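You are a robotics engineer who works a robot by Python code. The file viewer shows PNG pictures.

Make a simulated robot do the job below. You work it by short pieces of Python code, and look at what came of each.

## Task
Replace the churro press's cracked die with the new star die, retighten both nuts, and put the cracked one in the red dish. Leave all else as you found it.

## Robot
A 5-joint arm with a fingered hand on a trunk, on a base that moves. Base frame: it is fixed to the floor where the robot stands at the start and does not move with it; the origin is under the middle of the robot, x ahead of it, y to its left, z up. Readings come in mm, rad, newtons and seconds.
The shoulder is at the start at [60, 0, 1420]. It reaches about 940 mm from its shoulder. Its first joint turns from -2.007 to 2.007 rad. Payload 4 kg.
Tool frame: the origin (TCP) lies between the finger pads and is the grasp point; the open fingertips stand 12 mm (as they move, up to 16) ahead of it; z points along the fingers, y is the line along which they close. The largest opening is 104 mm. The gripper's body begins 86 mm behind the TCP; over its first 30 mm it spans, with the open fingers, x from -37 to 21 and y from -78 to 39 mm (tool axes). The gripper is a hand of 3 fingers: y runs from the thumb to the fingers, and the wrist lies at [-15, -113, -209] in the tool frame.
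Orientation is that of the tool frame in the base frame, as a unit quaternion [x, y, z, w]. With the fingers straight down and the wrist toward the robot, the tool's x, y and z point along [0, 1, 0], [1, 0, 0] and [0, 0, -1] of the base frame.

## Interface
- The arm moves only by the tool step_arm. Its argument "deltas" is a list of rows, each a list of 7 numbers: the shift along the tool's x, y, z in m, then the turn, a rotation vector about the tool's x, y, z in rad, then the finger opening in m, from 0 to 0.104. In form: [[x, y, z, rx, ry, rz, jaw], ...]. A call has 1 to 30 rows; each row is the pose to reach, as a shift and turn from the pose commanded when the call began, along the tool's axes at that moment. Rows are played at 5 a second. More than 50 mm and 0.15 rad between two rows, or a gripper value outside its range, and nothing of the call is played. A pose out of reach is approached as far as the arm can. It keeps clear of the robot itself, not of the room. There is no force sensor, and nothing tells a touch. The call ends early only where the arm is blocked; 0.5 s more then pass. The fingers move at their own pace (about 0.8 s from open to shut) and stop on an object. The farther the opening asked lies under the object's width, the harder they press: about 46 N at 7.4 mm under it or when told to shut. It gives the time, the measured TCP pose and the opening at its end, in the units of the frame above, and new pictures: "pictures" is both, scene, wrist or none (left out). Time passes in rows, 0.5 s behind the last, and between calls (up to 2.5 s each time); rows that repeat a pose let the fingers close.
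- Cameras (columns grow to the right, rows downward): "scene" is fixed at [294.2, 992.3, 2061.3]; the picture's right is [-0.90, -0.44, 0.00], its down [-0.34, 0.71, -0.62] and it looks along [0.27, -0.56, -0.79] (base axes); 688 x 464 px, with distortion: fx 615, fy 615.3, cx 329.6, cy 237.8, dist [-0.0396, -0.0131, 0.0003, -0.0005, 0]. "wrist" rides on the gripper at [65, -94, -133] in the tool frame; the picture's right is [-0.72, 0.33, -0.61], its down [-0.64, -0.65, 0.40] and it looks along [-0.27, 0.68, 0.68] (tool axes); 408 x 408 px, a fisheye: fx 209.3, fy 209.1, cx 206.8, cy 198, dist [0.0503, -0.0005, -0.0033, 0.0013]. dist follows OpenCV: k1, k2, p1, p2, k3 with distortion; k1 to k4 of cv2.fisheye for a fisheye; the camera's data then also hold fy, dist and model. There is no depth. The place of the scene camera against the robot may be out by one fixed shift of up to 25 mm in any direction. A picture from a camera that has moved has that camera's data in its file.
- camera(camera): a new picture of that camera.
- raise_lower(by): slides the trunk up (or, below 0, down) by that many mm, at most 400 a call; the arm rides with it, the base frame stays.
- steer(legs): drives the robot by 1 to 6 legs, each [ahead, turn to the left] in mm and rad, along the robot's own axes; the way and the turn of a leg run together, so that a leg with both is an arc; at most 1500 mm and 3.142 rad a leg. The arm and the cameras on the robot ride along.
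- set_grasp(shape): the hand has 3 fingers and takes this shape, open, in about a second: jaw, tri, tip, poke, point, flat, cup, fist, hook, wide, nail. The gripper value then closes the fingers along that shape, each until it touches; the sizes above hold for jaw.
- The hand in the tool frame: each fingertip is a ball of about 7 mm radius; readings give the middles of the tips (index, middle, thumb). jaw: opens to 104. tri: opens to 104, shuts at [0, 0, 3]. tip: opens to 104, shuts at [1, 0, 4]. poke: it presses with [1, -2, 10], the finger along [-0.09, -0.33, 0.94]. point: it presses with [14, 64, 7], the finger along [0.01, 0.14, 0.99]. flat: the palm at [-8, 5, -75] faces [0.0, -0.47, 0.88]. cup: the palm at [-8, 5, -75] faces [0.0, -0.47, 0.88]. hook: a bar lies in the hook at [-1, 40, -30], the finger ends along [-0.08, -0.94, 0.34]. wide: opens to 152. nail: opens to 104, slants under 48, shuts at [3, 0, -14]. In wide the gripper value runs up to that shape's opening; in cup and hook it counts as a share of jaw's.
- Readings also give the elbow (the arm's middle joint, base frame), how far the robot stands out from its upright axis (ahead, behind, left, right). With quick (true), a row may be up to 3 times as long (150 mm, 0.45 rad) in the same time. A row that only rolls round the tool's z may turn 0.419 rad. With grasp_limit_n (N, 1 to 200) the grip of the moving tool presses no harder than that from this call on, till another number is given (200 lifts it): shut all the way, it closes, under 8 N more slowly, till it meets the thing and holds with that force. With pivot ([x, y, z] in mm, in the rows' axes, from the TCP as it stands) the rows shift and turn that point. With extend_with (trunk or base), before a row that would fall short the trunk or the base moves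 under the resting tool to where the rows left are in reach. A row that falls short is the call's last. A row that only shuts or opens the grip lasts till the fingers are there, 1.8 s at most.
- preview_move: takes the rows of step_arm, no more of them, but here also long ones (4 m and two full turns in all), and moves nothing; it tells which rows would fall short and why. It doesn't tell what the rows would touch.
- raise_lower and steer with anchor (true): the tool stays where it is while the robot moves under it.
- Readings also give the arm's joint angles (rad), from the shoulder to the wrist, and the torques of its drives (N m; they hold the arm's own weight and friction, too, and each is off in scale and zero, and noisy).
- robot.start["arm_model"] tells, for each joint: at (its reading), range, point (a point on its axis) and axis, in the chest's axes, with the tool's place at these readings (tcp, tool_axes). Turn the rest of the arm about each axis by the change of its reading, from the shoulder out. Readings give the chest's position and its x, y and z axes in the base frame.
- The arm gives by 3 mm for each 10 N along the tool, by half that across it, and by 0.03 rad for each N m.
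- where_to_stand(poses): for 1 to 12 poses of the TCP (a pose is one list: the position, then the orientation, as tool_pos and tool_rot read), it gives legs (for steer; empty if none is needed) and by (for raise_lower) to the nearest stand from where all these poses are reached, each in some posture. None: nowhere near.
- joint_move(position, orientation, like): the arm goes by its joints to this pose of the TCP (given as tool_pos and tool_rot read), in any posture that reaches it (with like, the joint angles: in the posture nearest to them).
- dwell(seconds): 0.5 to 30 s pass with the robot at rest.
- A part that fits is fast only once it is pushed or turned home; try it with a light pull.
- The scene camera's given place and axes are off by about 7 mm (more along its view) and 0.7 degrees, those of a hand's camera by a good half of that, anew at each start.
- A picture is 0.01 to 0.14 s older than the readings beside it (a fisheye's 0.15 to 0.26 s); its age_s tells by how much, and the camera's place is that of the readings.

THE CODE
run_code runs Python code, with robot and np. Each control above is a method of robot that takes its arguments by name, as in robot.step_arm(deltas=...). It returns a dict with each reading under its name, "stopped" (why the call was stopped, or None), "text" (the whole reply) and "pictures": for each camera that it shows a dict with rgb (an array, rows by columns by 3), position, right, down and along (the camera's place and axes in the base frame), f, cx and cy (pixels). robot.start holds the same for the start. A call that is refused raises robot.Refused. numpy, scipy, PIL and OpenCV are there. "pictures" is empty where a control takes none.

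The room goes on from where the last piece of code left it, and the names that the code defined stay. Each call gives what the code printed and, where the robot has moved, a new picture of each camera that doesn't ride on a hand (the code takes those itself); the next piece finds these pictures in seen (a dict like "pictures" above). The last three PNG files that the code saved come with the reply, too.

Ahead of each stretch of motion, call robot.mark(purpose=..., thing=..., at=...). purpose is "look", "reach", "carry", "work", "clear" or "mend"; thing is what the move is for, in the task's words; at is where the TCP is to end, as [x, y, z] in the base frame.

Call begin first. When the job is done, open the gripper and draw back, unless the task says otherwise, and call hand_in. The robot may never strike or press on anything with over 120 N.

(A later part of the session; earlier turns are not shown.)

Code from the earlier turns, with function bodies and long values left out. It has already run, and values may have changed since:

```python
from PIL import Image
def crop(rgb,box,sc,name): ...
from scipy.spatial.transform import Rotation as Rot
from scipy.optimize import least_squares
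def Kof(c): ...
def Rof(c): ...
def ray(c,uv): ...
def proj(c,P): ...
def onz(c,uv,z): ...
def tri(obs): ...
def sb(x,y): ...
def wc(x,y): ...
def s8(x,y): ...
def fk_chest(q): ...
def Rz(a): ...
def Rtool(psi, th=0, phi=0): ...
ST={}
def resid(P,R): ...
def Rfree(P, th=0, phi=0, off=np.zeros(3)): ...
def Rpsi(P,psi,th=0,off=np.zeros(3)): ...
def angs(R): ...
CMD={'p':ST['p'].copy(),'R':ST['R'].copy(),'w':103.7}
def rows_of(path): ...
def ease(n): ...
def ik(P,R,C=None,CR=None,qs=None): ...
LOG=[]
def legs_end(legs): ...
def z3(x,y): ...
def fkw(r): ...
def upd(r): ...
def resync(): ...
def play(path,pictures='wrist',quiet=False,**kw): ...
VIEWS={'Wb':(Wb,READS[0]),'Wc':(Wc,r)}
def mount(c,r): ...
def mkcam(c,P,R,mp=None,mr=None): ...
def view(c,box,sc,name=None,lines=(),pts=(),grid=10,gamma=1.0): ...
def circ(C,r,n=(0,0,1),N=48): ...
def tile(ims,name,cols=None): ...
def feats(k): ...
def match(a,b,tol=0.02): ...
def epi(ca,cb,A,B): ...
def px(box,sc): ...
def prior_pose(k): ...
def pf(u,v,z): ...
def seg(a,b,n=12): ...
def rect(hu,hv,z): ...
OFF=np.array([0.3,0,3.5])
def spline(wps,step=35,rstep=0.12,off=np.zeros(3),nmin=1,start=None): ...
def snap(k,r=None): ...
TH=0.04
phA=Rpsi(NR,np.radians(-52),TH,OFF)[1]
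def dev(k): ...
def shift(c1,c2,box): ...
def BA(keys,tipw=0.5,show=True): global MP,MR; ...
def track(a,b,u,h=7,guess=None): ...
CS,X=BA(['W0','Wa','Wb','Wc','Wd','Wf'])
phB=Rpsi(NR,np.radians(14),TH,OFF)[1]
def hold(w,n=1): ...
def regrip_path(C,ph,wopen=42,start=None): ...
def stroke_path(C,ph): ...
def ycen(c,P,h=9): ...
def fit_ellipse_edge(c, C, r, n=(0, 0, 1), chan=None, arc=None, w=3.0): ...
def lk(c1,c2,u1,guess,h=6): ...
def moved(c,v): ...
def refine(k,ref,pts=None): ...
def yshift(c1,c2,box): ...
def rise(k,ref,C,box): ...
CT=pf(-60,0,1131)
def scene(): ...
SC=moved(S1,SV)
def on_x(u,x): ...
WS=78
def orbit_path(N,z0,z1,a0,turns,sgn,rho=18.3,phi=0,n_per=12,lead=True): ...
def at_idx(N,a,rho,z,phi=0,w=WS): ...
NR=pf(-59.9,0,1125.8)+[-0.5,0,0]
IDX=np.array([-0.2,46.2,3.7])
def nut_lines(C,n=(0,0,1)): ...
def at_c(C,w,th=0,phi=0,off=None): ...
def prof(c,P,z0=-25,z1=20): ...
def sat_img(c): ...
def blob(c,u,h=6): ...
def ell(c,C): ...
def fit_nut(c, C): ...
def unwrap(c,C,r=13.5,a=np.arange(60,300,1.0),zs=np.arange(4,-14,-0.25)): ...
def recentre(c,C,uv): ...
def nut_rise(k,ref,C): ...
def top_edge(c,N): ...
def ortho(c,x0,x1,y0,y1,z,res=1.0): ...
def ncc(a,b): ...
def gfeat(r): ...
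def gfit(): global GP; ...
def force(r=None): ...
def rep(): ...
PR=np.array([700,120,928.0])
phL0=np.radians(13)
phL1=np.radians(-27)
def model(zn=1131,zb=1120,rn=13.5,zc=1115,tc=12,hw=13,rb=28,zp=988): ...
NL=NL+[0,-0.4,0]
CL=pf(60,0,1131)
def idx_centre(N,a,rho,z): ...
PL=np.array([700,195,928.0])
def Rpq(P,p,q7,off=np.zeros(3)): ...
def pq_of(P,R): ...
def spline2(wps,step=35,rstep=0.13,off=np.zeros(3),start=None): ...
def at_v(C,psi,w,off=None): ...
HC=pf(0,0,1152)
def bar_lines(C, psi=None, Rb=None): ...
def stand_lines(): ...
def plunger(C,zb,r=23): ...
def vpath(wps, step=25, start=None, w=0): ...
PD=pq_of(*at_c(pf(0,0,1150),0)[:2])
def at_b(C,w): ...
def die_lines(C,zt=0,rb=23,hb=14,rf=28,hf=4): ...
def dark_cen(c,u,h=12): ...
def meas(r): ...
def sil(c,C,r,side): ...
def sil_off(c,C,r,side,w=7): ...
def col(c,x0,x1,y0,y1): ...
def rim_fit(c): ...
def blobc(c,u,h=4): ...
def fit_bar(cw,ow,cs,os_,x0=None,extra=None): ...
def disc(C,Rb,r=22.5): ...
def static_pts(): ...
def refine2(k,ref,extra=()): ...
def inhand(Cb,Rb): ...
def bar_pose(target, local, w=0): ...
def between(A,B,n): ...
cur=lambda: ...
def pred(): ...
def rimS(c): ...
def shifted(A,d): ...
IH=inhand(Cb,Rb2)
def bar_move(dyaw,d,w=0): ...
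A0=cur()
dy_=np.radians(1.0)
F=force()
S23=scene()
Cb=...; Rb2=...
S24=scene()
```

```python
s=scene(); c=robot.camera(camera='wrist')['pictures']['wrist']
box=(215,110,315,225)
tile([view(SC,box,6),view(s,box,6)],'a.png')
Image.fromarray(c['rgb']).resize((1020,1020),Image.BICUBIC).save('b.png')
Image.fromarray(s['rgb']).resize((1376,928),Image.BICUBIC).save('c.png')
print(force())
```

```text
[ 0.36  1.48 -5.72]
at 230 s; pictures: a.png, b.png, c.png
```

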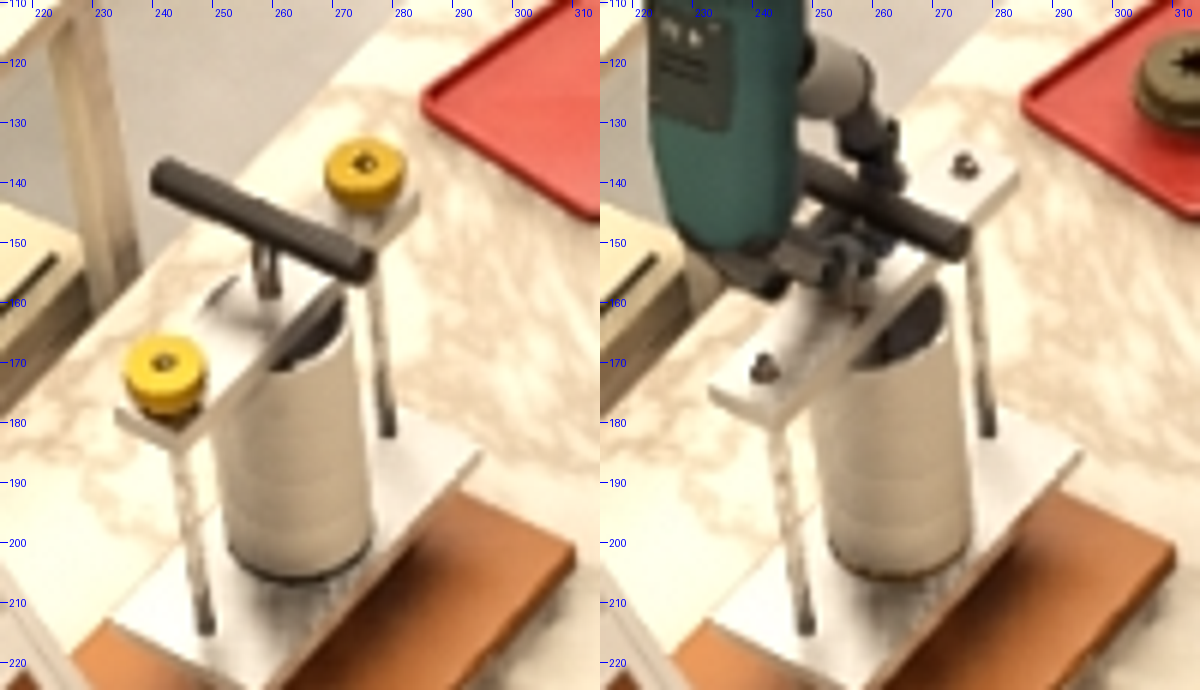

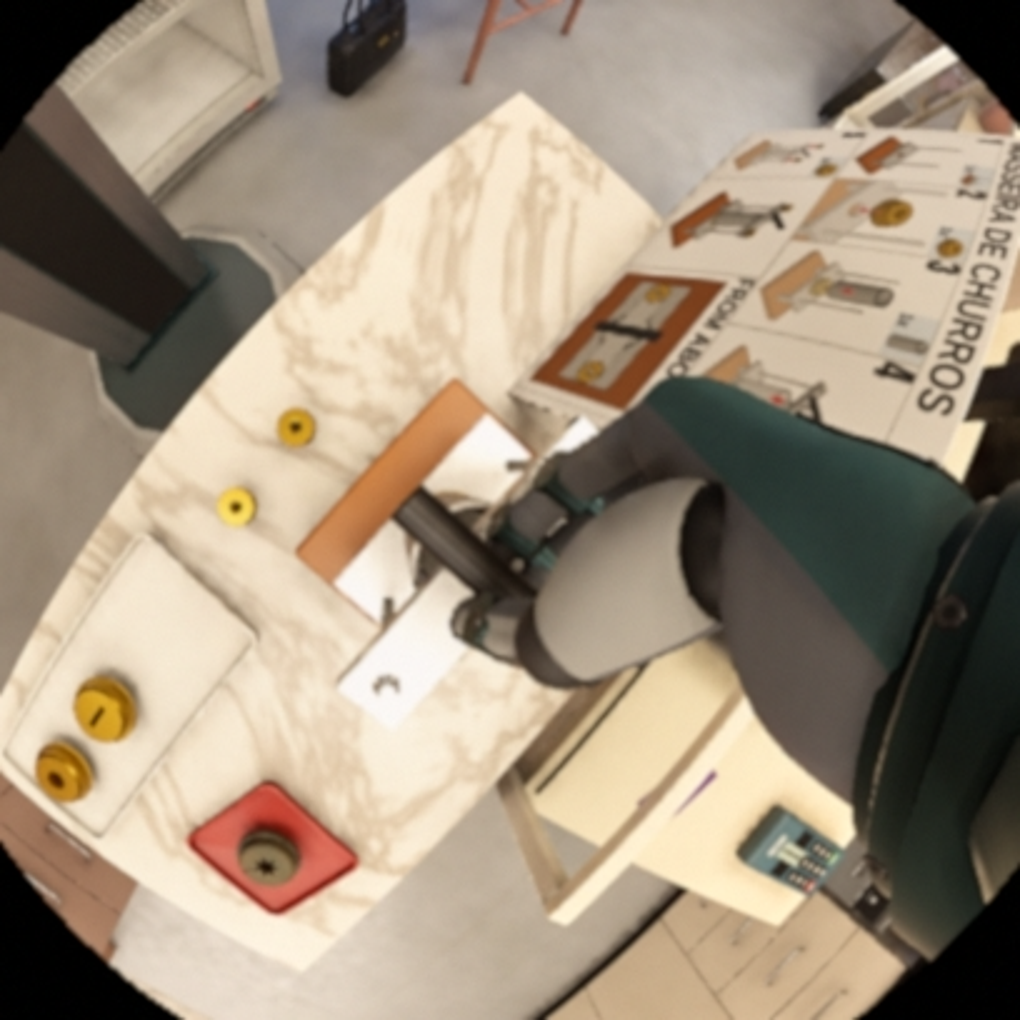

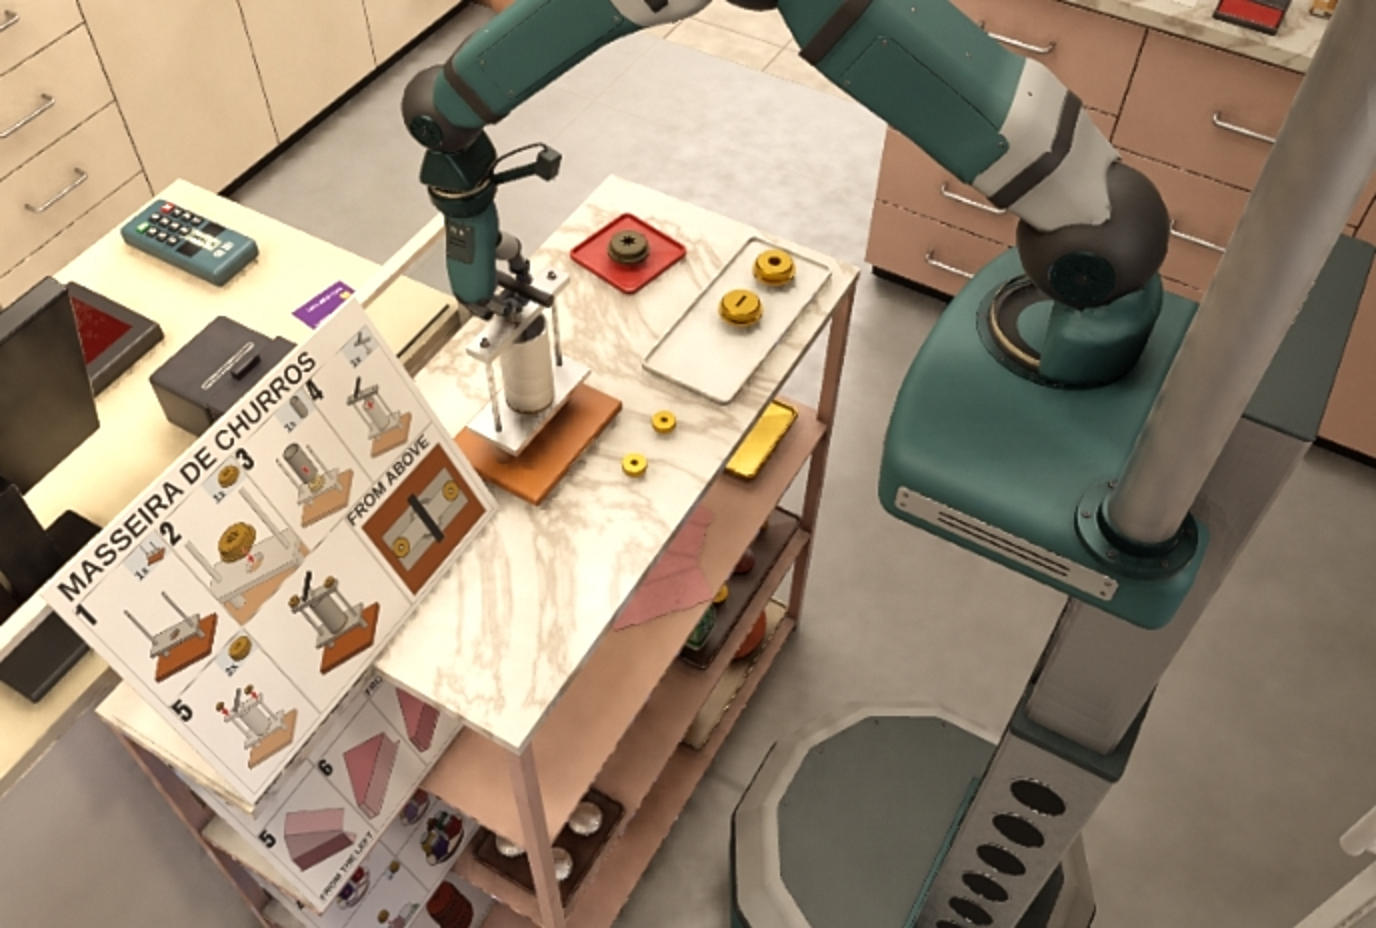

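```python
tgt=bar_move(dy_,(0,-4.2,-46))
robot.mark(purpose='carry',thing='crossbar with plunger',at=[float(v) for v in tgt[0]])
play([bar_move(dy_,(0,-3.9,-33)),bar_move(dy_,(0,-4.0,-35.5)),bar_move(dy_,(0,-4.1,-38))])
s25=scene(); c=snap('u9')
tile([view(SC,box,6),view(s25,box,6)],'a.png')
view(c,(110,140,270,310),6,'b.png')
```

```text
t 231.1 p [ 830.   197.4 1155.5] err [ 0.15 -0.66  1.22] ang [88.9  37.63  4.95] w 7.5 F [ 1.   0.9 -5.2] roll tq 0.0 tips [6.5, 10.9, 4.9] [0.8, -8.8, 2.5]
at 231 s; pictures: scene, a.png, b.png
```

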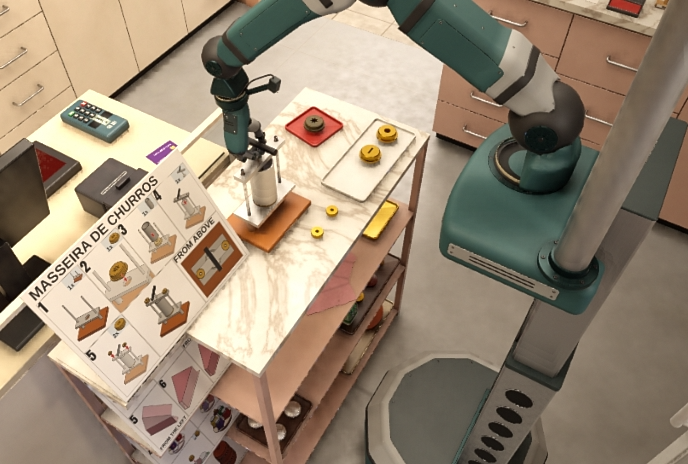

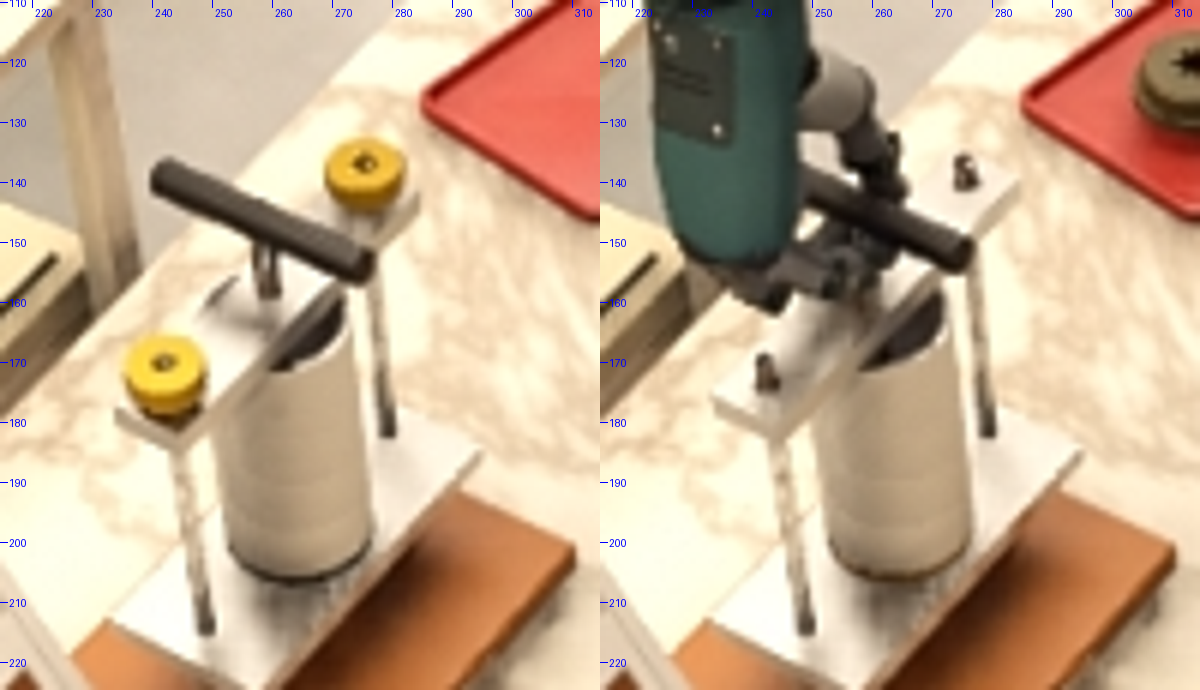

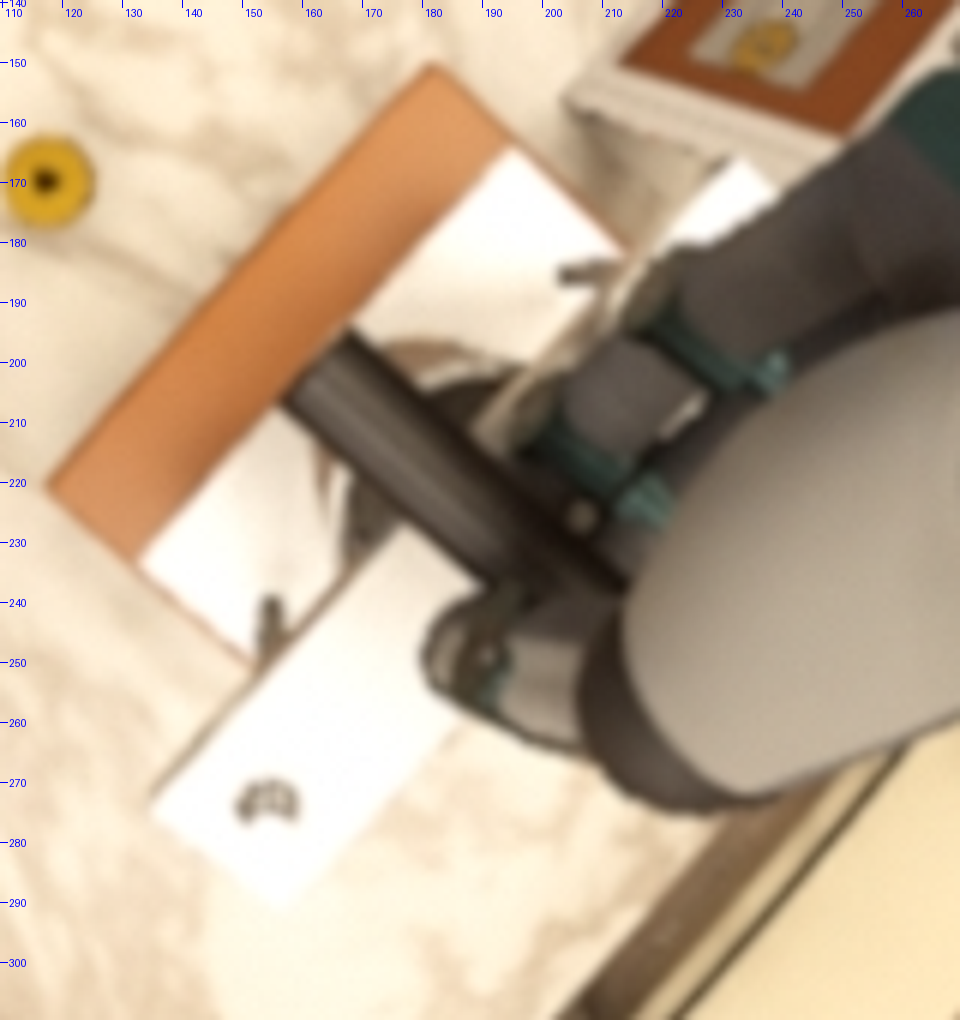

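```python
play([bar_move(dy_,(0,-4.2,-40.5)),bar_move(dy_,(0,-4.2,-43)),bar_move(dy_,(0,-4.2,-45)),bar_move(dy_,(0,-4.2,-46.5))])
s26=scene(); c=snap('u10')
tile([view(SC,box,6),view(s26,box,6)],'a.png')
view(c,(110,140,270,310),6,'b.png')
```

```text
t 232.1 p [ 829.5  198.3 1149.4] err [-0.04 -0.1   3.78] ang [88.86 37.67  4.82] w 7.6 F [1.1 1.7 2. ] roll tq -0.03 tips [6.3, 10.3, 4.2] [0.7, -9.6, 1.5]
at 232 s; pictures: scene, a.png, b.png
```

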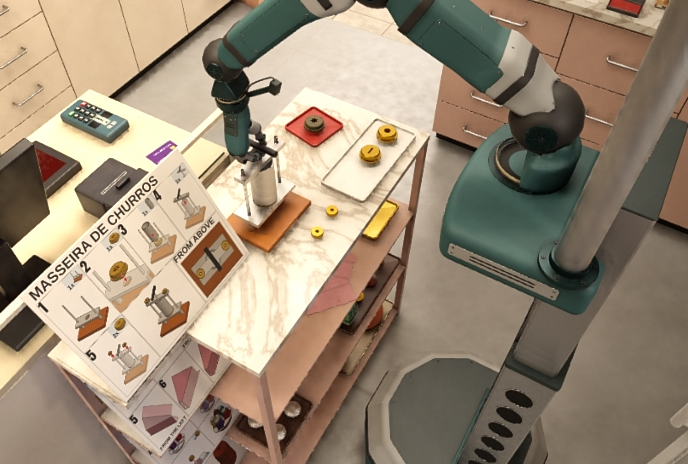

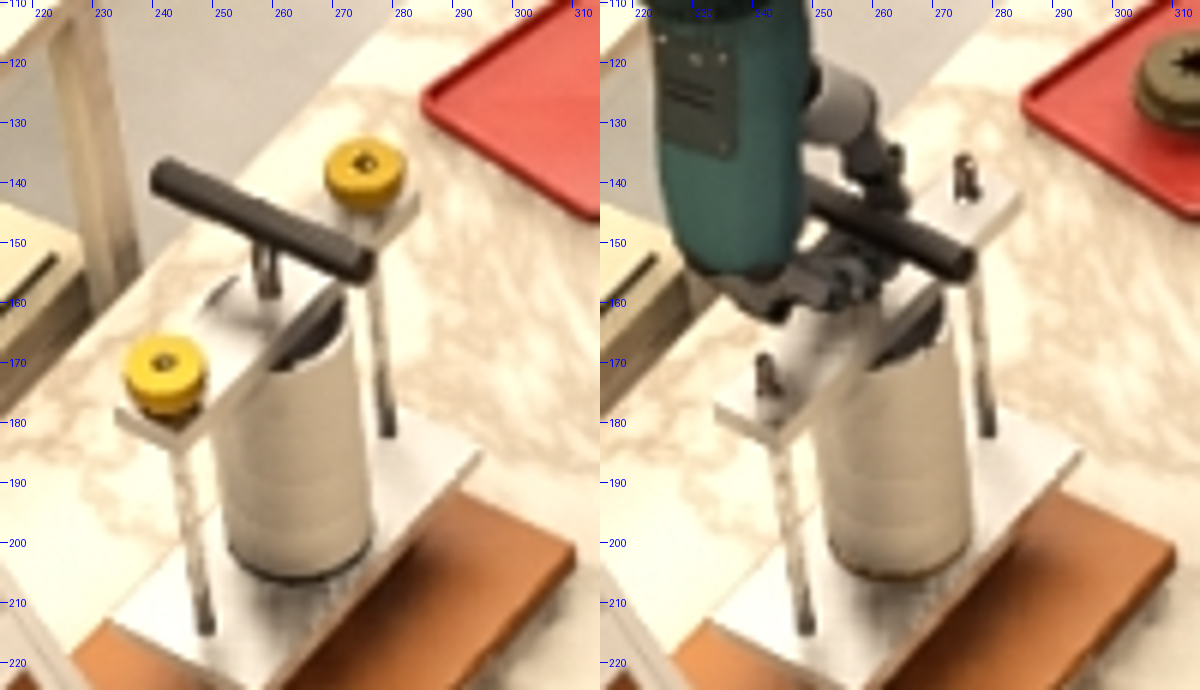

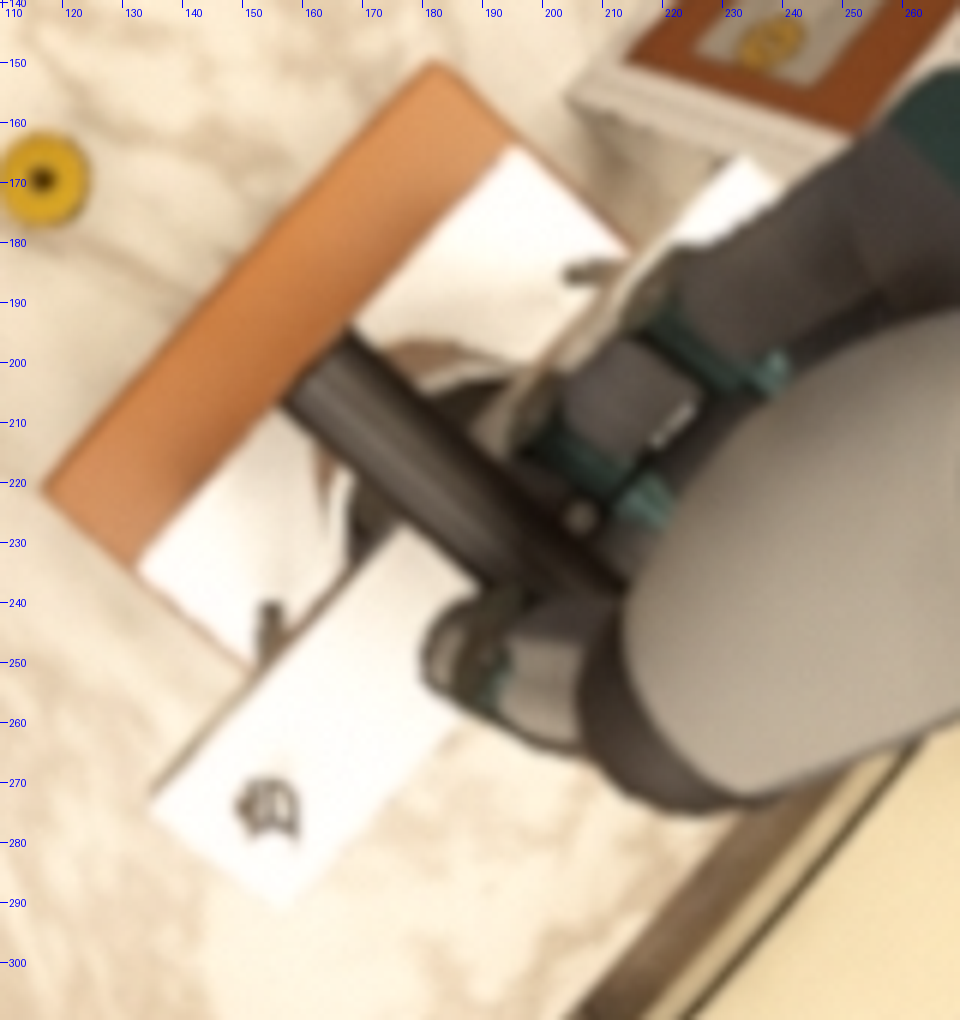

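```python
P0,R0,_=bar_move(dy_,(0,-4.2,-44.3))
zt=R0[:,2]
path=[(P0,R0,20),(P0,R0,36),(P0-6*zt,R0,38),(P0-17*zt,R0,42),(P0-32*zt+[-2,0,3],R0,48),(P0-45*zt+[-10,0,12],R0,56)]
robot.mark(purpose='clear',thing='crossbar with plunger',at=[float(v) for v in path[-1][0]])
play(path)
s27=scene(); c=snap('u11')
tile([view(SC,box,6),view(s27,box,6)],'a.png')
view(c,(110,140,270,310),6,'b.png')
```

```text
t 234.5 p [ 825.7  224.3 1197.9] err [0.79 0.01 2.71] ang [89.05 37.77  5.01] w 54.0 F [ 0.   0.9 -0.1] roll tq -0.03 tips [5.5, 33.6, 4.1] [-0.2, -36.1, 2.8]
at 235 s; pictures: scene, a.png, b.png
```

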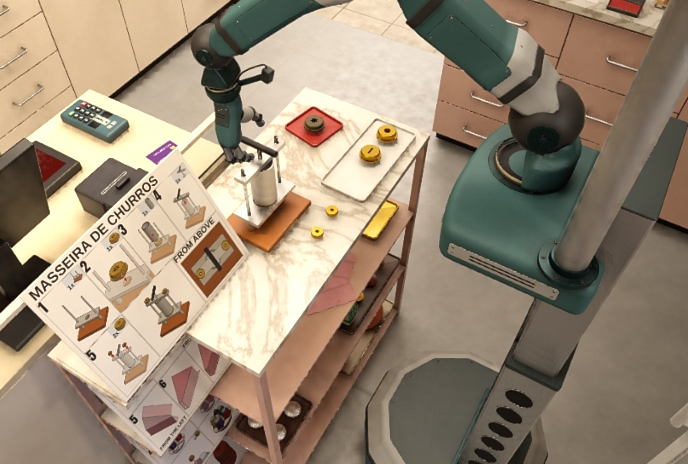

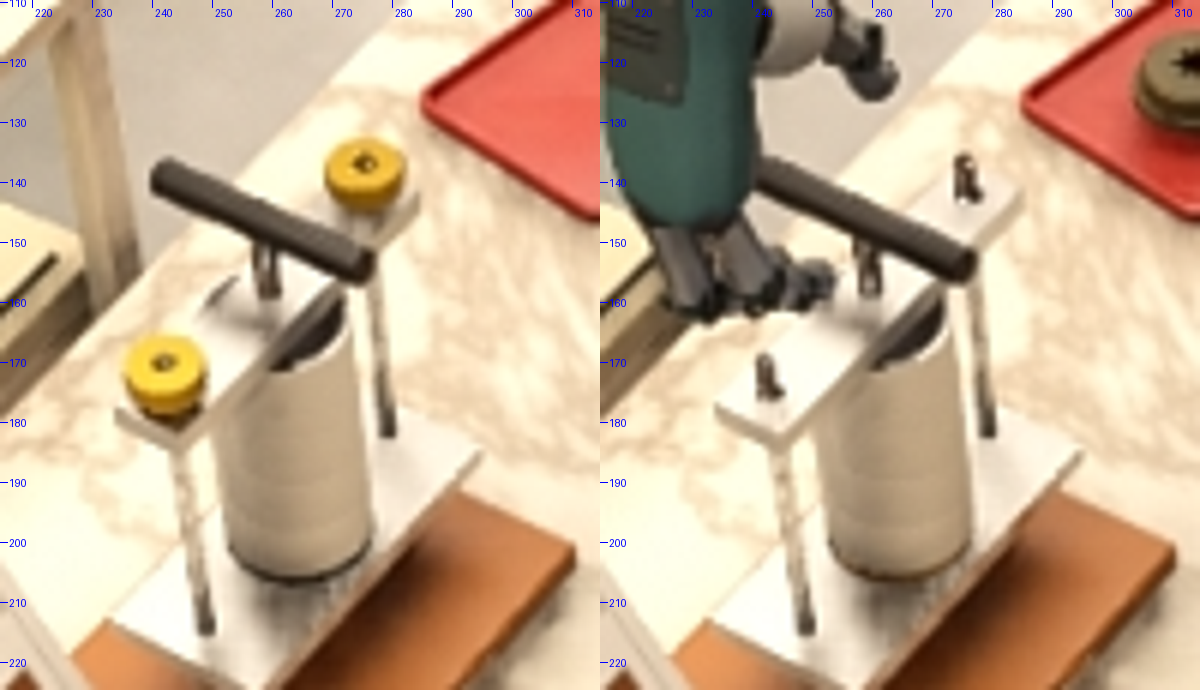

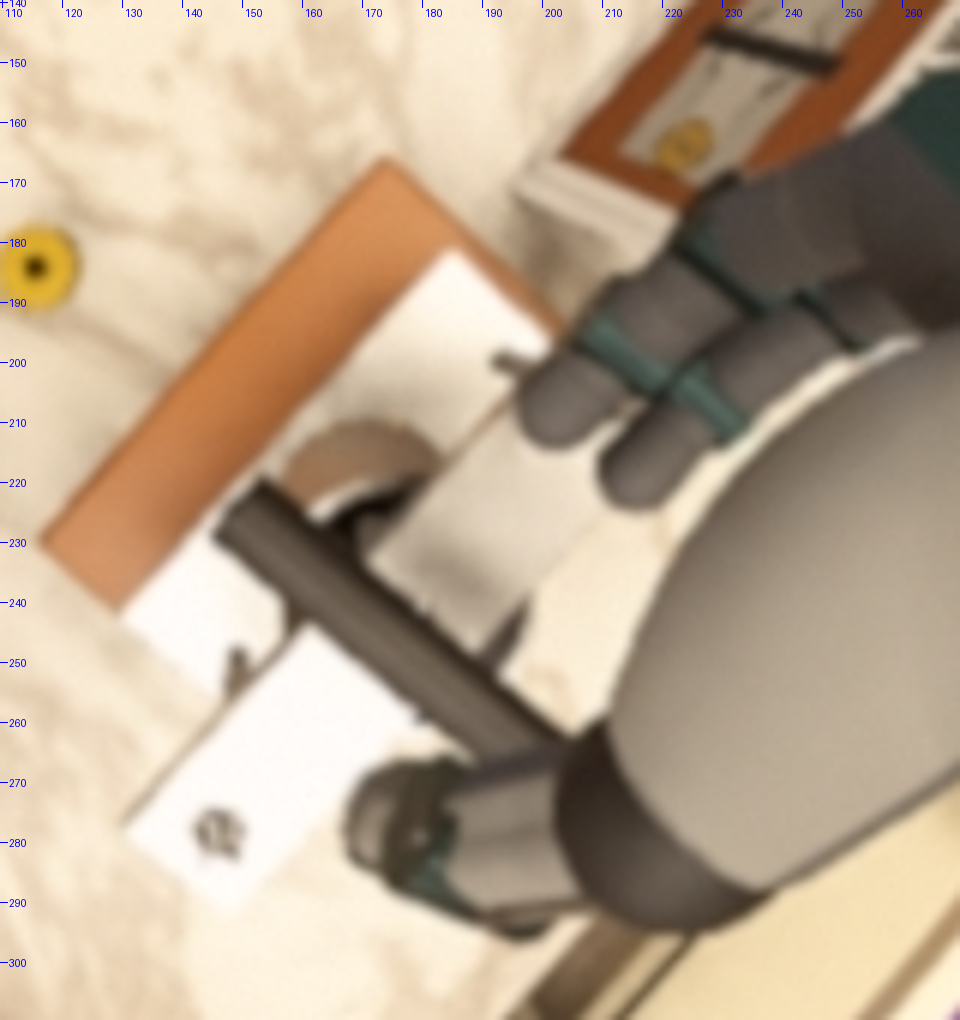

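```python
import cv2
def avg_scene(n=4):
    cs=[scene() for _ in range(n)]; c=dict(cs[0]); c['rgb']=np.mean([x['rgb'].astype(float) for x in cs],0).astype(np.uint8); return c
s27=avg_scene()
def gray(c): return c['rgb'].astype(np.float32).mean(2)
def reg(a,b,bx,mask=None):
    A=gray(a); B=gray(b); x0,y0,x1,y1=bx
    yy,xx=np.mgrid[y0:y1,x0:x1].astype(np.float32)
    from scipy.ndimage import map_coordinates
    T=A[y0:y1,x0:x1]
    def f(p):
        W=map_coordinates(B,[yy+p[1],xx+p[0]],order=3)
        r=(W*p[2]+p[3]-T)
        return r.ravel() if mask is None else r[mask]
    return least_squares(f,[0,0,1,0],loss='soft_l1',f_scale=8).x.round(2)
for nm,bx in dict(handle_near=(266,147,279,159),barL=(233,179,250,187),barR=(279,142,288,152),rim=(261,163,274,174),foot=(252,198,278,210),plate=(283,180,298,192),rodL=(244,200,254,218)).items():
    print(nm,reg(SC,s27,bx))
b2=(228,128,292,212)
tile([view(SC,b2,10),view(s27,b2,10)],'a.png')
print(OFF,IDX,TH,PR,PL,NR,NL,CT,CL,phA,phB,phL0,phL1,WS)
```

```text
handle_near [ 0.17 -0.1   0.78 25.24]
barL [ 0.03 -0.07  0.99 -0.18]
barR [ -0.     0.46   1.4  -93.79]
rim [ 0.02 -0.11  1.04 -3.52]
foot [0.   0.   0.95 7.24]
plate [ 0.   -0.    0.84 37.29]
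rodL [ 0.   -0.    1.02 -6.4 ]
[0.3 0.  3.5] [-0.2 46.2  3.7] 0.04 [700. 120. 928.] [700. 195. 928.] [ 825.84  142.07 1125.8 ] [ 838.37  260.81 1125.8 ] [ 826.33  141.97 1131.  ] [ 838.88  261.31 1131.  ] 0.7672432184813739 -0.23305669683859304 0.22689280275926285 -0.47123889803846897 78
at 235 s; pictures: a.png
```

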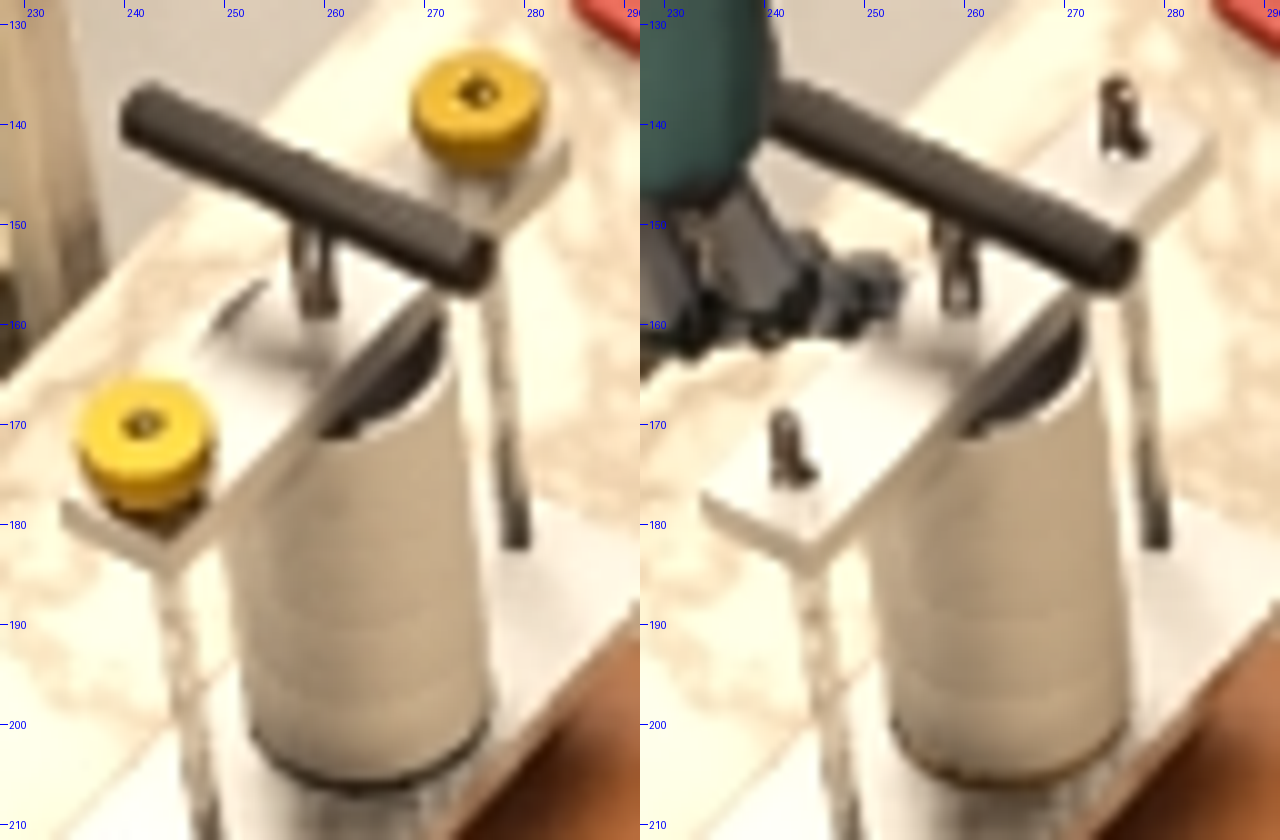

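```python
def ycen(c,u,h=12):
    x0,y0=int(round(u[0]))-h,int(round(u[1]))-h; a=c['rgb'][y0:y0+2*h+1,x0:x0+2*h+1].astype(float)
    m=np.clip(((a[...,0]-a[...,2])/a[...,0].clip(30)-0.35)/0.25,0,1); yy,xx=np.mgrid[:2*h+1,:2*h+1]
    return np.array([x0+(m*xx).sum()/m.sum(),y0+(m*yy).sum()/m.sum()]),m.sum()
for nm,Pn in (('R',[700,120,934.5]),('L',[700,195.6,934.5])):
    u=proj(s27,np.array(Pn,float)).ravel(); 
    a=s27['rgb']; x0,y0=int(round(u[0]))-2,int(round(u[1]))-2
    w=a[y0:y0+5,x0:x0+5,0].astype(float); m=np.clip(np.percentile(w,85)*0.9-w,0,None); yy,xx=np.mgrid[:5,:5]
    uh=np.array([x0+(m*xx).sum()/m.sum(),y0+(m*yy).sum()/m.sum()])
    print(nm,'scene',u,uh,onz(s27,uh,934.5))
    for k in ('u9','u10','u11'):
        c=CS[k]; u=proj(c,np.array(Pn,float)).ravel(); uc,n=ycen(c,u); print('  ',k,u,uc,n,onz(c,uc,931))
ims=[view(s27,(305,198,345,243),12,lines=nut_lines(np.array([700,120,934.5]))+nut_lines(np.array([700,195.6,934.5]))),
     view(CS['u11'],(80,165,130,225),10,lines=nut_lines(np.array([700,120,934.5]))+nut_lines(np.array([700,195.6,934.5])))]
tile(ims,'a.png')
# how the nuts were set down and taken off
for i,(cm,r) in enumerate(LOG):
    C=cm['p']+cm['R']@OFF
    if 15<r['clock']<150: print(i,r['clock'],C.round(1),np.degrees(angs(cm['R'])).round(1),cm['w'],r['width'],r['fingertips'][0],r['fingertips'][2],force(r).round(1),r['joint torques'][6])
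```

```text
R scene [331.3  208.38] [331.6  209.35] [698.01 122.45 934.5 ]
   u9 [ 93.02 203.16] [ 93.88 201.36] 172.8730156130148 [698.73 122.87 931.  ]
   u10 [ 91.92 203.44] [ 92.82 201.51] 183.57649518802842 [698.65 123.04 931.  ]
   u11 [136.88 196.97] [144.   203.16] 155.9731705540274 [719.37 126.71 931.  ]
L scene [317.16 230.48] [316.64 230.81] [700.63 197.01 934.5 ]
   u9 [116.73 169.31] [117.44 170.05] 192.08419919800383 [701.15 195.19 931.  ]
   u10 [115.98 169.08] [116.65 169.68] 199.95797927521852 [700.92 195.34 931.  ]
   u11 [166.05 178.97] [168.14 181.68] 396.23116386987846 [706.64 196.23 931.  ]
3 15.2 [ 826.   142.6 1144.8] [-52.    2.3  44. ] 52.0 49.3 [-0.7, 33.4, 3.8] [0.0, -33.7, 3.5] [-0.  -0.2 -4.1] 0.05
4 18.2 [ 826.3  142.1 1125.8] [-52.1   2.3  44. ] 0 25.8 [1.1, 19.7, 4.3] [-0.2, -21.3, 3.5] [-0.1 -0.4 -4.4] -0.07
5 21.6 [ 826.3  142.1 1126.3] [ 14.    2.3 -13.4] 0.0 23.0 [-0.5, 16.8, 3.0] [-2.6, -20.3, 2.2] [-3.8  4.5 -2.6] -0.28
6 27.3 [ 826.3  142.1 1126.3] [-52.1   2.3  44. ] 0 24.0 [-0.4, 17.3, 4.5] [0.4, -21.5, 2.7] [-0.4 -2.7 -2.7] -0.03
7 30.9 [ 825.5  142.1 1126.9] [ 14.    2.3 -13.4] 0.0 25.3 [13.0, 14.8, 3.3] [-1.6, -19.4, 2.1] [  7.3 -12.    4.4] 0.01
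8 36.8 [ 825.5  142.1 1126.9] [-52.1   2.3  44. ] 0 22.4 [0.8, 18.7, 4.3] [1.0, -19.7, 3.1] [ 0.4  3.3 -4.8] 0.07
9 40.3 [ 825.5  142.1 1127.5] [ 14.    2.3 -13.4] 0.0 22.1 [0.8, 16.5, 4.1] [0.1, -18.5, 2.6] [-4.6 -0.6  1.8] 0.01
10 45.9 [ 825.5  142.1 1127.5] [-52.1   2.3  44. ] 0 26.0 [1.6, 19.1, 3.9] [-0.3, -20.0, 2.3] [-1.1  0.  -4. ] -0.07
11 50.4 [ 805.   144.7 1128.6] [-5.5 -0.   0. ] 78 76.2 [0.0, 46.2, 3.7] [-0.4, -46.8, 3.0] [-4.6  1.1  0.3] -0.06
12 54.3 [ 798.1  145.1 1129.7] [-5.6 -0.   0. ] 78 79.3 [0.1, 45.7, 3.6] [-0.4, -46.8, 3.0] [-2.1 -0.1  0.5] -0.07
13 57.2 [ 825.8  142.1 1126.8] [-5.6 -0.   0. ] 0 23.7 [0.4, 18.7, 3.8] [-0.6, -19.0, 2.5] [-2.7  0.7 -0.4] -0.03
14 58.1 [ 825.8  142.1 1131.8] [-5.6 -0.   0. ] 0 22.9 [0.4, 18.7, 3.8] [1.6, -19.7, 2.9] [-5.   1.  -6.5] 0.04
15 62.2 [ 825.8  142.1 1126.8] [-52.1   2.3  44. ] 0 22.7 [1.1, 19.6, 3.8] [-0.3, -19.0, 3.4] [-1.3 -1.2 -3.5] -0.03
16 68.9 [ 795.3  145.4 1127. ] [-5.6 -0.   0. ] 78 79.8 [0.5, 51.2, 3.0] [0.2, -46.9, 2.6] [-2.9 -1.  -0.6] -0.01
17 72.0 [ 795.3  145.4 1127.5] [-5.6 -0.   0. ] 78 78.9 [0.0, 49.2, 2.7] [0.2, -46.9, 2.6] [ 0.5 -0.9 -1.3] 0.02
18 77.5 [ 795.3  145.4 1130.2] [-5.6 -0.   0. ] 78 78.7 [-0.3, 50.0, 2.8] [0.2, -46.9, 2.6] [-0.7  0.9  0.1] -0.11
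19 83.0 [ 795.3  145.4 1132.5] [-5.6 -0.   0. ] 78 80.0 [0.7, 48.9, 3.5] [0.2, -46.9, 2.6] [-2.2 -0.5  0.9] 0.0
20 86.7 [ 825.8  142.1 1134.3] [-5.6 -0.   0. ] 0 19.8 [0.3, 18.3, 3.3] [0.7, -18.9, 3.2] [-3.4 -0.2 -0.6] -0.04
21 89.9 [700. 120. 932.] [-10.4  -0.    0. ] 0 20.0 [0.3, 18.3, 3.3] [-1.1, -20.5, 2.3] [-2.6  1.1 -3. ] -0.09
22 90.4 [700.  120.  930.3] [-10.4  -0.    0. ] 0 20.0 [0.3, 18.3, 3.3] [-1.1, -20.5, 2.3] [-3.3  0.1 -2.9] 0.04
23 90.9 [700. 120. 928.] [-10.4  -0.    0. ] 0 20.1 [0.3, 18.3, 3.3] [-1.1, -20.5, 2.3] [-1.2  0.8 -6.7] 0.02
24 93.0 [700. 120. 950.] [-10.4  -0.    0. ] 46 45.0 [-0.2, 30.8, 4.5] [-0.4, -30.7, 2.9] [-3.1  0.8 -1.5] -0.06
25 95.9 [ 838.4  261.2 1145.8] [-11.8   2.3  13. ] 46.0 44.4 [-0.2, 30.8, 4.5] [-0.4, -30.7, 2.9] [-4.8  0.7  0.4] -0.02
26 99.1 [ 838.4  260.8 1125.8] [-11.8   2.3  13. ] 0 21.2 [3.0, 17.7, 4.5] [1.7, -20.3, 2.6] [-5.2 -3.8 -2.6] 0.01
27 101.8 [ 838.4  260.8 1126. ] [ 42.4   2.3 -27. ] 0.0 20.1 [-0.2, 18.6, 5.1] [7.5, -16.8, 2.4] [-2.6  2.5 -0.5] -0.31
28 107.4 [ 838.4  260.8 1125.5] [-11.8   2.3  13. ] 0 23.2 [0.1, 18.9, 3.3] [1.8, -18.4, 2.9] [-3.8  2.2 -0.7] -0.13
29 109.9 [ 838.4  260.8 1125.8] [ 42.4   2.3 -27. ] 0.0 22.6 [2.8, 19.0, 3.7] [0.7, -18.0, 2.7] [-0.4 -1.1  2.7] -0.08
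30 115.6 [ 807.8  257.5 1127.5] [ 7.1 -0.   0. ] 78 79.9 [-0.2, 49.6, 3.8] [0.0, -45.9, 3.7] [-1.3 -0.1  0.9] -0.13
31 121.1 [ 807.8  257.5 1128.9] [ 7.1 -0.   0. ] 78 80.2 [-0.2, 49.6, 3.8] [0.0, -45.9, 3.7] [-0.9  0.1  1.9] -0.03
32 126.4 [ 807.8  257.5 1129.7] [ 7.1 -0.   0. ] 78 79.0 [1.6, 50.5, 2.8] [0.0, -45.9, 3.7] [-3.1 -1.4  1.5] 0.04
33 129.3 [ 807.8  257.5 1130.2] [ 7.1 -0.   0. ] 78 78.6 [0.1, 50.0, 2.7] [0.0, -45.9, 3.7] [-1.9 -2.1  1. ] 0.01
34 132.4 [ 838.4  260.8 1134. ] [ 7. -0.  0.] 0 22.1 [-0.5, 19.3, 4.4] [-0.1, -19.0, 2.8] [-4.1 -1.  -6. ] 0.11
35 134.3 [ 838.4  260.8 1133.5] [ 39.  -0. -25.] 0.0 22.0 [-0.5, 19.3, 4.4] [-0.1, -19.0, 2.8] [-3.4 -1.9  1.1] 0.04
36 137.4 [700. 195. 928.] [ 30.5  -0.  -22.5] 0 22.2 [-0.5, 19.3, 4.4] [1.2, -19.2, 3.2] [-1.   1.5 -5.4] 0.01
37 139.3 [700.  195.  927.3] [ 0.1 -0.   0. ] 0 22.3 [0.9, 18.7, 4.3] [1.2, -19.2, 3.2] [-1.2 -0.1 -5. ] -0.04
38 141.7 [700. 195. 980.] [ 0.1 -0.   0. ] 60 59.9 [-0.1, 36.4, 4.6] [0.7, -38.1, 3.2] [-3.   0.7 -2.5] -0.01
39 146.6 [ 832.7  219.7 1176. ] [85.9 37.   0. ] 36.0 35.0 [5.7, 23.6, 3.8] [-0.7, -26.5, 3.1] [-0.3  0.6  0.7] -0.17
40 149.2 [ 831.3  200.  1149.9] [84. 37. -0.] 0 9.6 [5.0, 11.1, 3.8] [0.4, -12.8, 3.2] [-1.6  1.9 -1.1] -0.13
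at 235 s; pictures: a.png
```

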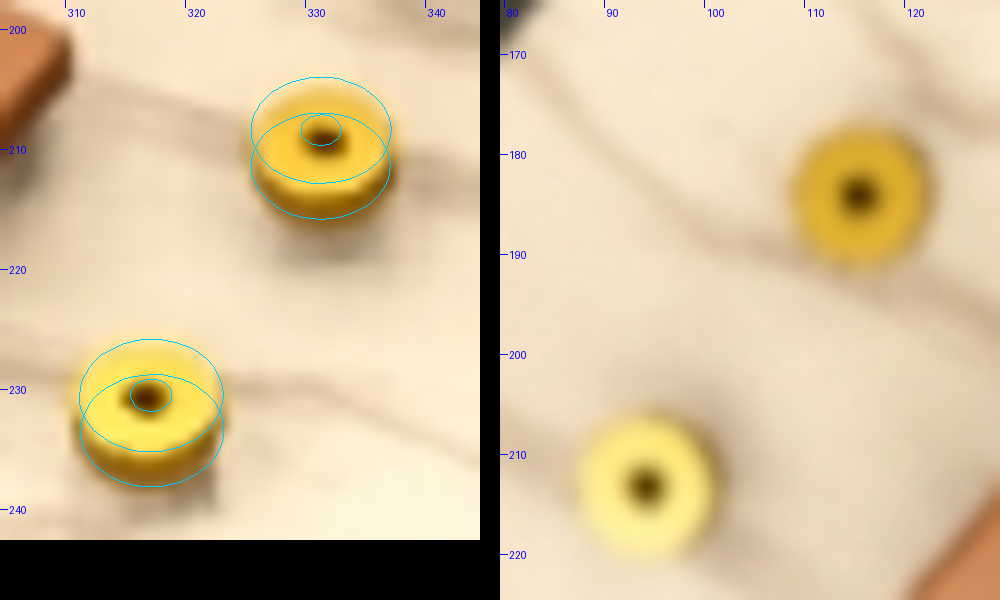

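```python
for k in ('u10','u11'):
    c,r=VIEWS[k]; print(k,c['position'],c['along'],CS[k]['position'],CS[k]['along'],r['tool_pos'],r['joint angles'],fkw(r)[0])
```

```text
u10 [ 776.4  206.2 1315. ] [ 0.21  0.11 -0.97] [ 780.32  210.18 1313.64] [ 0.22  0.11 -0.97] [829.5, 198.3, 1149.4] [-0.176, 0.897, 0.0, 1.443, 0.0, 0.869, -1.403] [ 830.39  196.44 1148.85]
u11 [ 772.9  235.9 1363.2] [ 0.21  0.11 -0.97] [ 815.06  248.18 1367.98] [-0.08  0.   -1.  ] [825.7, 224.3, 1197.9] [-0.229, 0.805, 0.0, 1.456, 0.0, 0.951, -1.351] [ 824.66  225.21 1197.65]
at 235 s; pictures: none, as the robot has not moved
```

```python
import types,builtins
used={}
def names(co):
    s=set(co.co_names)
    for k in co.co_consts:
        if isinstance(k,types.CodeType): s|=names(k)
    return s
for n,f in list(globals().items()):
    if isinstance(f,types.FunctionType) and f.__globals__ is globals():
        for g in names(f.__code__):
            if g in globals() and not callable(globals()[g]) and not isinstance(globals()[g],types.ModuleType): used.setdefault(g,[]).append(n)
for g,v in sorted(used.items()): print(g,v[:6])
print(robot.start['arm_model'])
```

```text
A0 ['bar_move']
AX ['fk_chest']
A_T ['resid', 'Rfree', 'gfeat']
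BOFF ['at_b']
CMD ['rows_of', 'spline', 'play', 'rep', 'resync', 'hold']
CS ['snap', 'dev', 'refine', 'rise', 'nut_rise', 'fit_bar']
FE ['feats', 'snap']
FREE ['gfit']
GP ['gfit', 'force']
HM ['feats', 'refine', 'refine2']
HOFF ['at_v', 'vpath']
IDX ['orbit_path', 'at_idx']
IH ['bar_pose', 'pred', 'bar_move']
LAG ['BA']
LOG ['play']
MAN ['BA']
MP ['mkcam', 'BA']
MP0 ['prior_pose', 'BA']
MPTS ['fit_bar']
MR ['mkcam', 'BA']
MR0 ['prior_pose', 'BA']
OFF ['regrip_path', 'stroke_path', 'at_c', 'idx_centre']
PAIRS ['BA']
PC ['pf']
PT ['fk_chest']
R0 ['fk_chest']
READS ['upd']
REFC ['fit_bar']
REFR ['fit_bar', 'bar_pose']
REFS ['fit_bar']
REFW ['fit_bar']
Rdown ['Rtool']
S9 ['fit_bar']
SH ['resid', 'Rfree', 'Rpq']
ST ['upd', 'ik', 'rep', 'fkw', 'resync', 'snap']
SV ['scene']
T0 ['fk_chest']
TH ['regrip_path', 'stroke_path']
THV ['at_v']
TIPS ['BA']
U ['pf']
V ['pf']
VIEWS ['feats', 'match', 'prior_pose', 'BA', 'snap', 'dev']
WS ['orbit_path']
W_T ['resid', 'Rpq']
Wd ['BA']
X ['static_pts']
Z ['pf', 'prof', 'force', 'die_lines', 'sil_off']
ct ['on_x']
q0 ['fk_chest']
robot ['play', 'snap', 'scene']
sift ['feats']
x ['ik', 'BA', 'refine', 'rise', 'nut_rise', 'gfit']
{'at': [0.56252, 1.68896, 0.0, 2.32356, 0.0, -2.0101, 0.05411], 'range': [[-1.95477, 1.95477], [-0.31416, 2.70526], [0.0, 0.0], [0.03491, 2.56563], [0.0, 0.0], [-2.00713, 2.00713], [-3.00197, 3.00197]], 'point': [[60.0, 0.0, -99.9], [60.0, 0.0, 0.1], [145.5, -53.9, -11.9], [341.3, -177.4, -77.1], [288.2, -144.0, -178.7], [132.2, -45.6, -334.1], [186.0, -79.5, -363.4]], 'axis': [[0.0, 0.0, -1.0], [0.5334, 0.8459, 0.0], [0.0, 0.0, 0.0], [0.5334, 0.8459, 0.0], [0.0, 0.0, 0.0], [0.5334, 0.8459, 0.0], [0.7683, -0.4844, -0.4184]], 'slides': [False, False, False, False, False, False, False], 'tcp': [309.9, -137.5, -463.8], 'tool_axes':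 [[0.5518, 0.8326, 0.0492], [0.7215, -0.5061, 0.4725], [0.4183, -0.2252, -0.88]]}
at 235 s; pictures: none, as the robot has not moved
```

```python
R0=Rot.from_matrix(np.array(robot.start['arm_model']['tool_axes']).T).as_matrix()
def fk_chest(q,PT=PT,AX=AX,q0=q0,T0=T0,R0=R0.copy()):
    R=np.eye(3); t=np.zeros(3); pts=[]
    for i in (0,1,3,5,6):
        pts.append(R@PT[i]+t)
        Ri=Rot.from_rotvec(AX[i]/np.linalg.norm(AX[i])*(q[i]-q0[i])).as_matrix()
        t=R@(PT[i]-Ri@PT[i])+t; R=R@Ri
    return R@T0+t,R@R0,pts
for k in ('u10','u11'):
    r=VIEWS[k][1]; print(np.degrees(Rot.from_matrix(fkw(r)[1].T@Rot.from_quat(r['tool_rot']).as_matrix()).as_rotvec()))
CS['u11']=mkcam(VIEWS['u11'][0],*prior_pose('u11'))
for nm,Pn in (('R',[699,122.5,934.5]),('L',[700,195.6,934.5])):
    for k in ('u9','u10','u11'):
        c=CS[k]; u=proj(c,np.array(Pn,float)).ravel(); uc,n=ycen(c,u); print(nm,k,u,uc,n,onz(c,uc,931))
rep(); print(pq_of(CMD['p'],CMD['R']),PD, pq_of(*at_c([699,122.5,990],46)[:2]))
```

```text
[ 0.12 -0.04 -0.04]
[-0.   -0.04 -0.07]
R u9 [ 93.34 201.72] [ 93.88 201.36] 172.87301561301476 [698.73 122.87 931.  ]
R u10 [ 92.24 201.98] [ 92.82 201.51] 183.5764951880284 [698.65 123.04 931.  ]
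R u11 [ 94.01 212.77] [ 95.52 211.86] 77.59283306623857 [699.96 125.04 931.  ]
L u9 [116.73 169.31] [117.44 170.05] 192.08419919800383 [701.15 195.19 931.  ]
L u10 [115.98 169.08] [116.65 169.68] 199.95797927521852 [700.92 195.34 931.  ]
L u11 [114.54 183.74] [115.72 184.26] 160.46318781190232 [701.98 195.84 931.  ]
t 234.5 p [ 825.7  224.3 1197.9] err [0.79 0.01 2.71] ang [89.05 37.77  5.01] w 54.0 F [ 0.2  0.9 -0.2] roll tq -0.03 tips [5.5, 33.6, 4.1] [-0.2, -36.1, 2.8]
(np.float64(3.2148926345272373), np.float64(-1.3563661754788334)) (np.float64(2.495567042726169), np.float64(0.0015166093693743242)) (np.float64(2.4956264583229), np.float64(0.0015570936216753744))
at 235 s; pictures: none, as the robot has not moved
```

```python
print([LOG[i][1]['fingertips'] for i in (3,11,20)], ST['r']['fingertips'])
def press_pts():
    Q=[pf(0,v,z) for v in np.arange(-44,45,4) for z in (1146,1158)]
    Q+=[pf(u,v,1115) for u in np.arange(-74,75,4) for v in (-14,0,14)]
    Q+=[pf(u,0,z) for u in (-60,60) for z in np.arange(990,1135,4)]
    Q+=[pf(28*np.cos(a),28*np.sin(a),z) for a in np.arange(0,6.28,0.4) for z in np.arange(990,1104,8)]
    Q+=[pf(u,v,988) for u in np.arange(-74,75,6) for v in (-35,35)]
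    return np.array(Q)
PP=press_pts()
def hand_pts(w):
    h=w/2+7
    Q=[[0,h,3.5,8],[0,-h,3.5,8],[0,h+8,-20,10],[0,-h-8,-20,10],[0,h+12,-45,12],[0,-h-8,-45,14],[-15,50,-25,12],[0,20,-80,30],[0,-40,-80,30],[0,-20,-120,45],[65,-94,-133,25]]
    return np.array(Q,float)
def clear_of(path,pts=None):
    pts=PP if pts is None else pts; out=[]
    for P_,R_,w_ in path:
        H=hand_pts(w_); W=P_+H[:,:3]@R_.T
        out.append((np.linalg.norm(W[:,None]-pts[None],axis=2)-H[:,3:4]).min())
    return np.round(out)
NRT=np.array([699.0,122.6,927.7]); NLT=np.array([700.9,195.6,927.7])
st=(CMD['p']+CMD['R']@OFF,*pq_of(CMD['p'],CMD['R']),104)
pathA=spline2([([765,205,1205],2.98,-0.92,75),([706,148,1125],2.58,-0.18,52),([699,122.6,1015],*PD,46),([699,122.6,952],*PD,46)],off=OFF,start=st,step=38)
print(len(pathA),clear_of([(CMD['p'],CMD['R'],104)]+pathA))
print(np.array([p[0] for p in pathA]).round())
```

```text
[[[-0.7, 33.4, 3.8], [-9.3, -3.9, -46.9], [0.0, -33.7, 3.5]], [[0.0, 46.2, 3.7], [-9.6, -3.7, -47.1], [-0.4, -46.8, 3.0]], [[0.3, 18.3, 3.3], [-7.7, -3.4, -57.0], [0.7, -18.9, 3.2]]] [[5.5, 33.6, 4.1], [-11.0, 35.0, 4.0], [-0.2, -36.1, 2.8]]
22 [20. 25. 31. 38. 43. 38. 32. 28. 23. 20. 21. 25. 29. 39. 47. 48. 48. 57. 63. 58. 49. 44. 42.]
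[[ 818.  223. 1198.]
 [ 810.  222. 1201.]
 [ 800.  219. 1204.]
 [ 791.  217. 1206.]
 [ 781.  213. 1207.]
 [ 771.  209. 1208.]
 [ 762.  204. 1208.]
 [ 753.  199. 1205.]
 [ 743.  192. 1199.]
 [ 734.  184. 1190.]
 [ 726.  175. 1178.]
 [ 718.  167. 1165.]
 [ 712.  159. 1150.]
 [ 708.  151. 1135.]
 [ 705.  143. 1117.]
 [ 702.  135. 1090.]
 [ 700.  127. 1060.]
 [ 699.  123. 1032.]
 [ 699.  122. 1009.]
 [ 699.  122.  988.]
 [ 699.  122.  970.]
 [ 699.  122.  955.]]
at 235 s; pictures: none, as the robot has not moved
```

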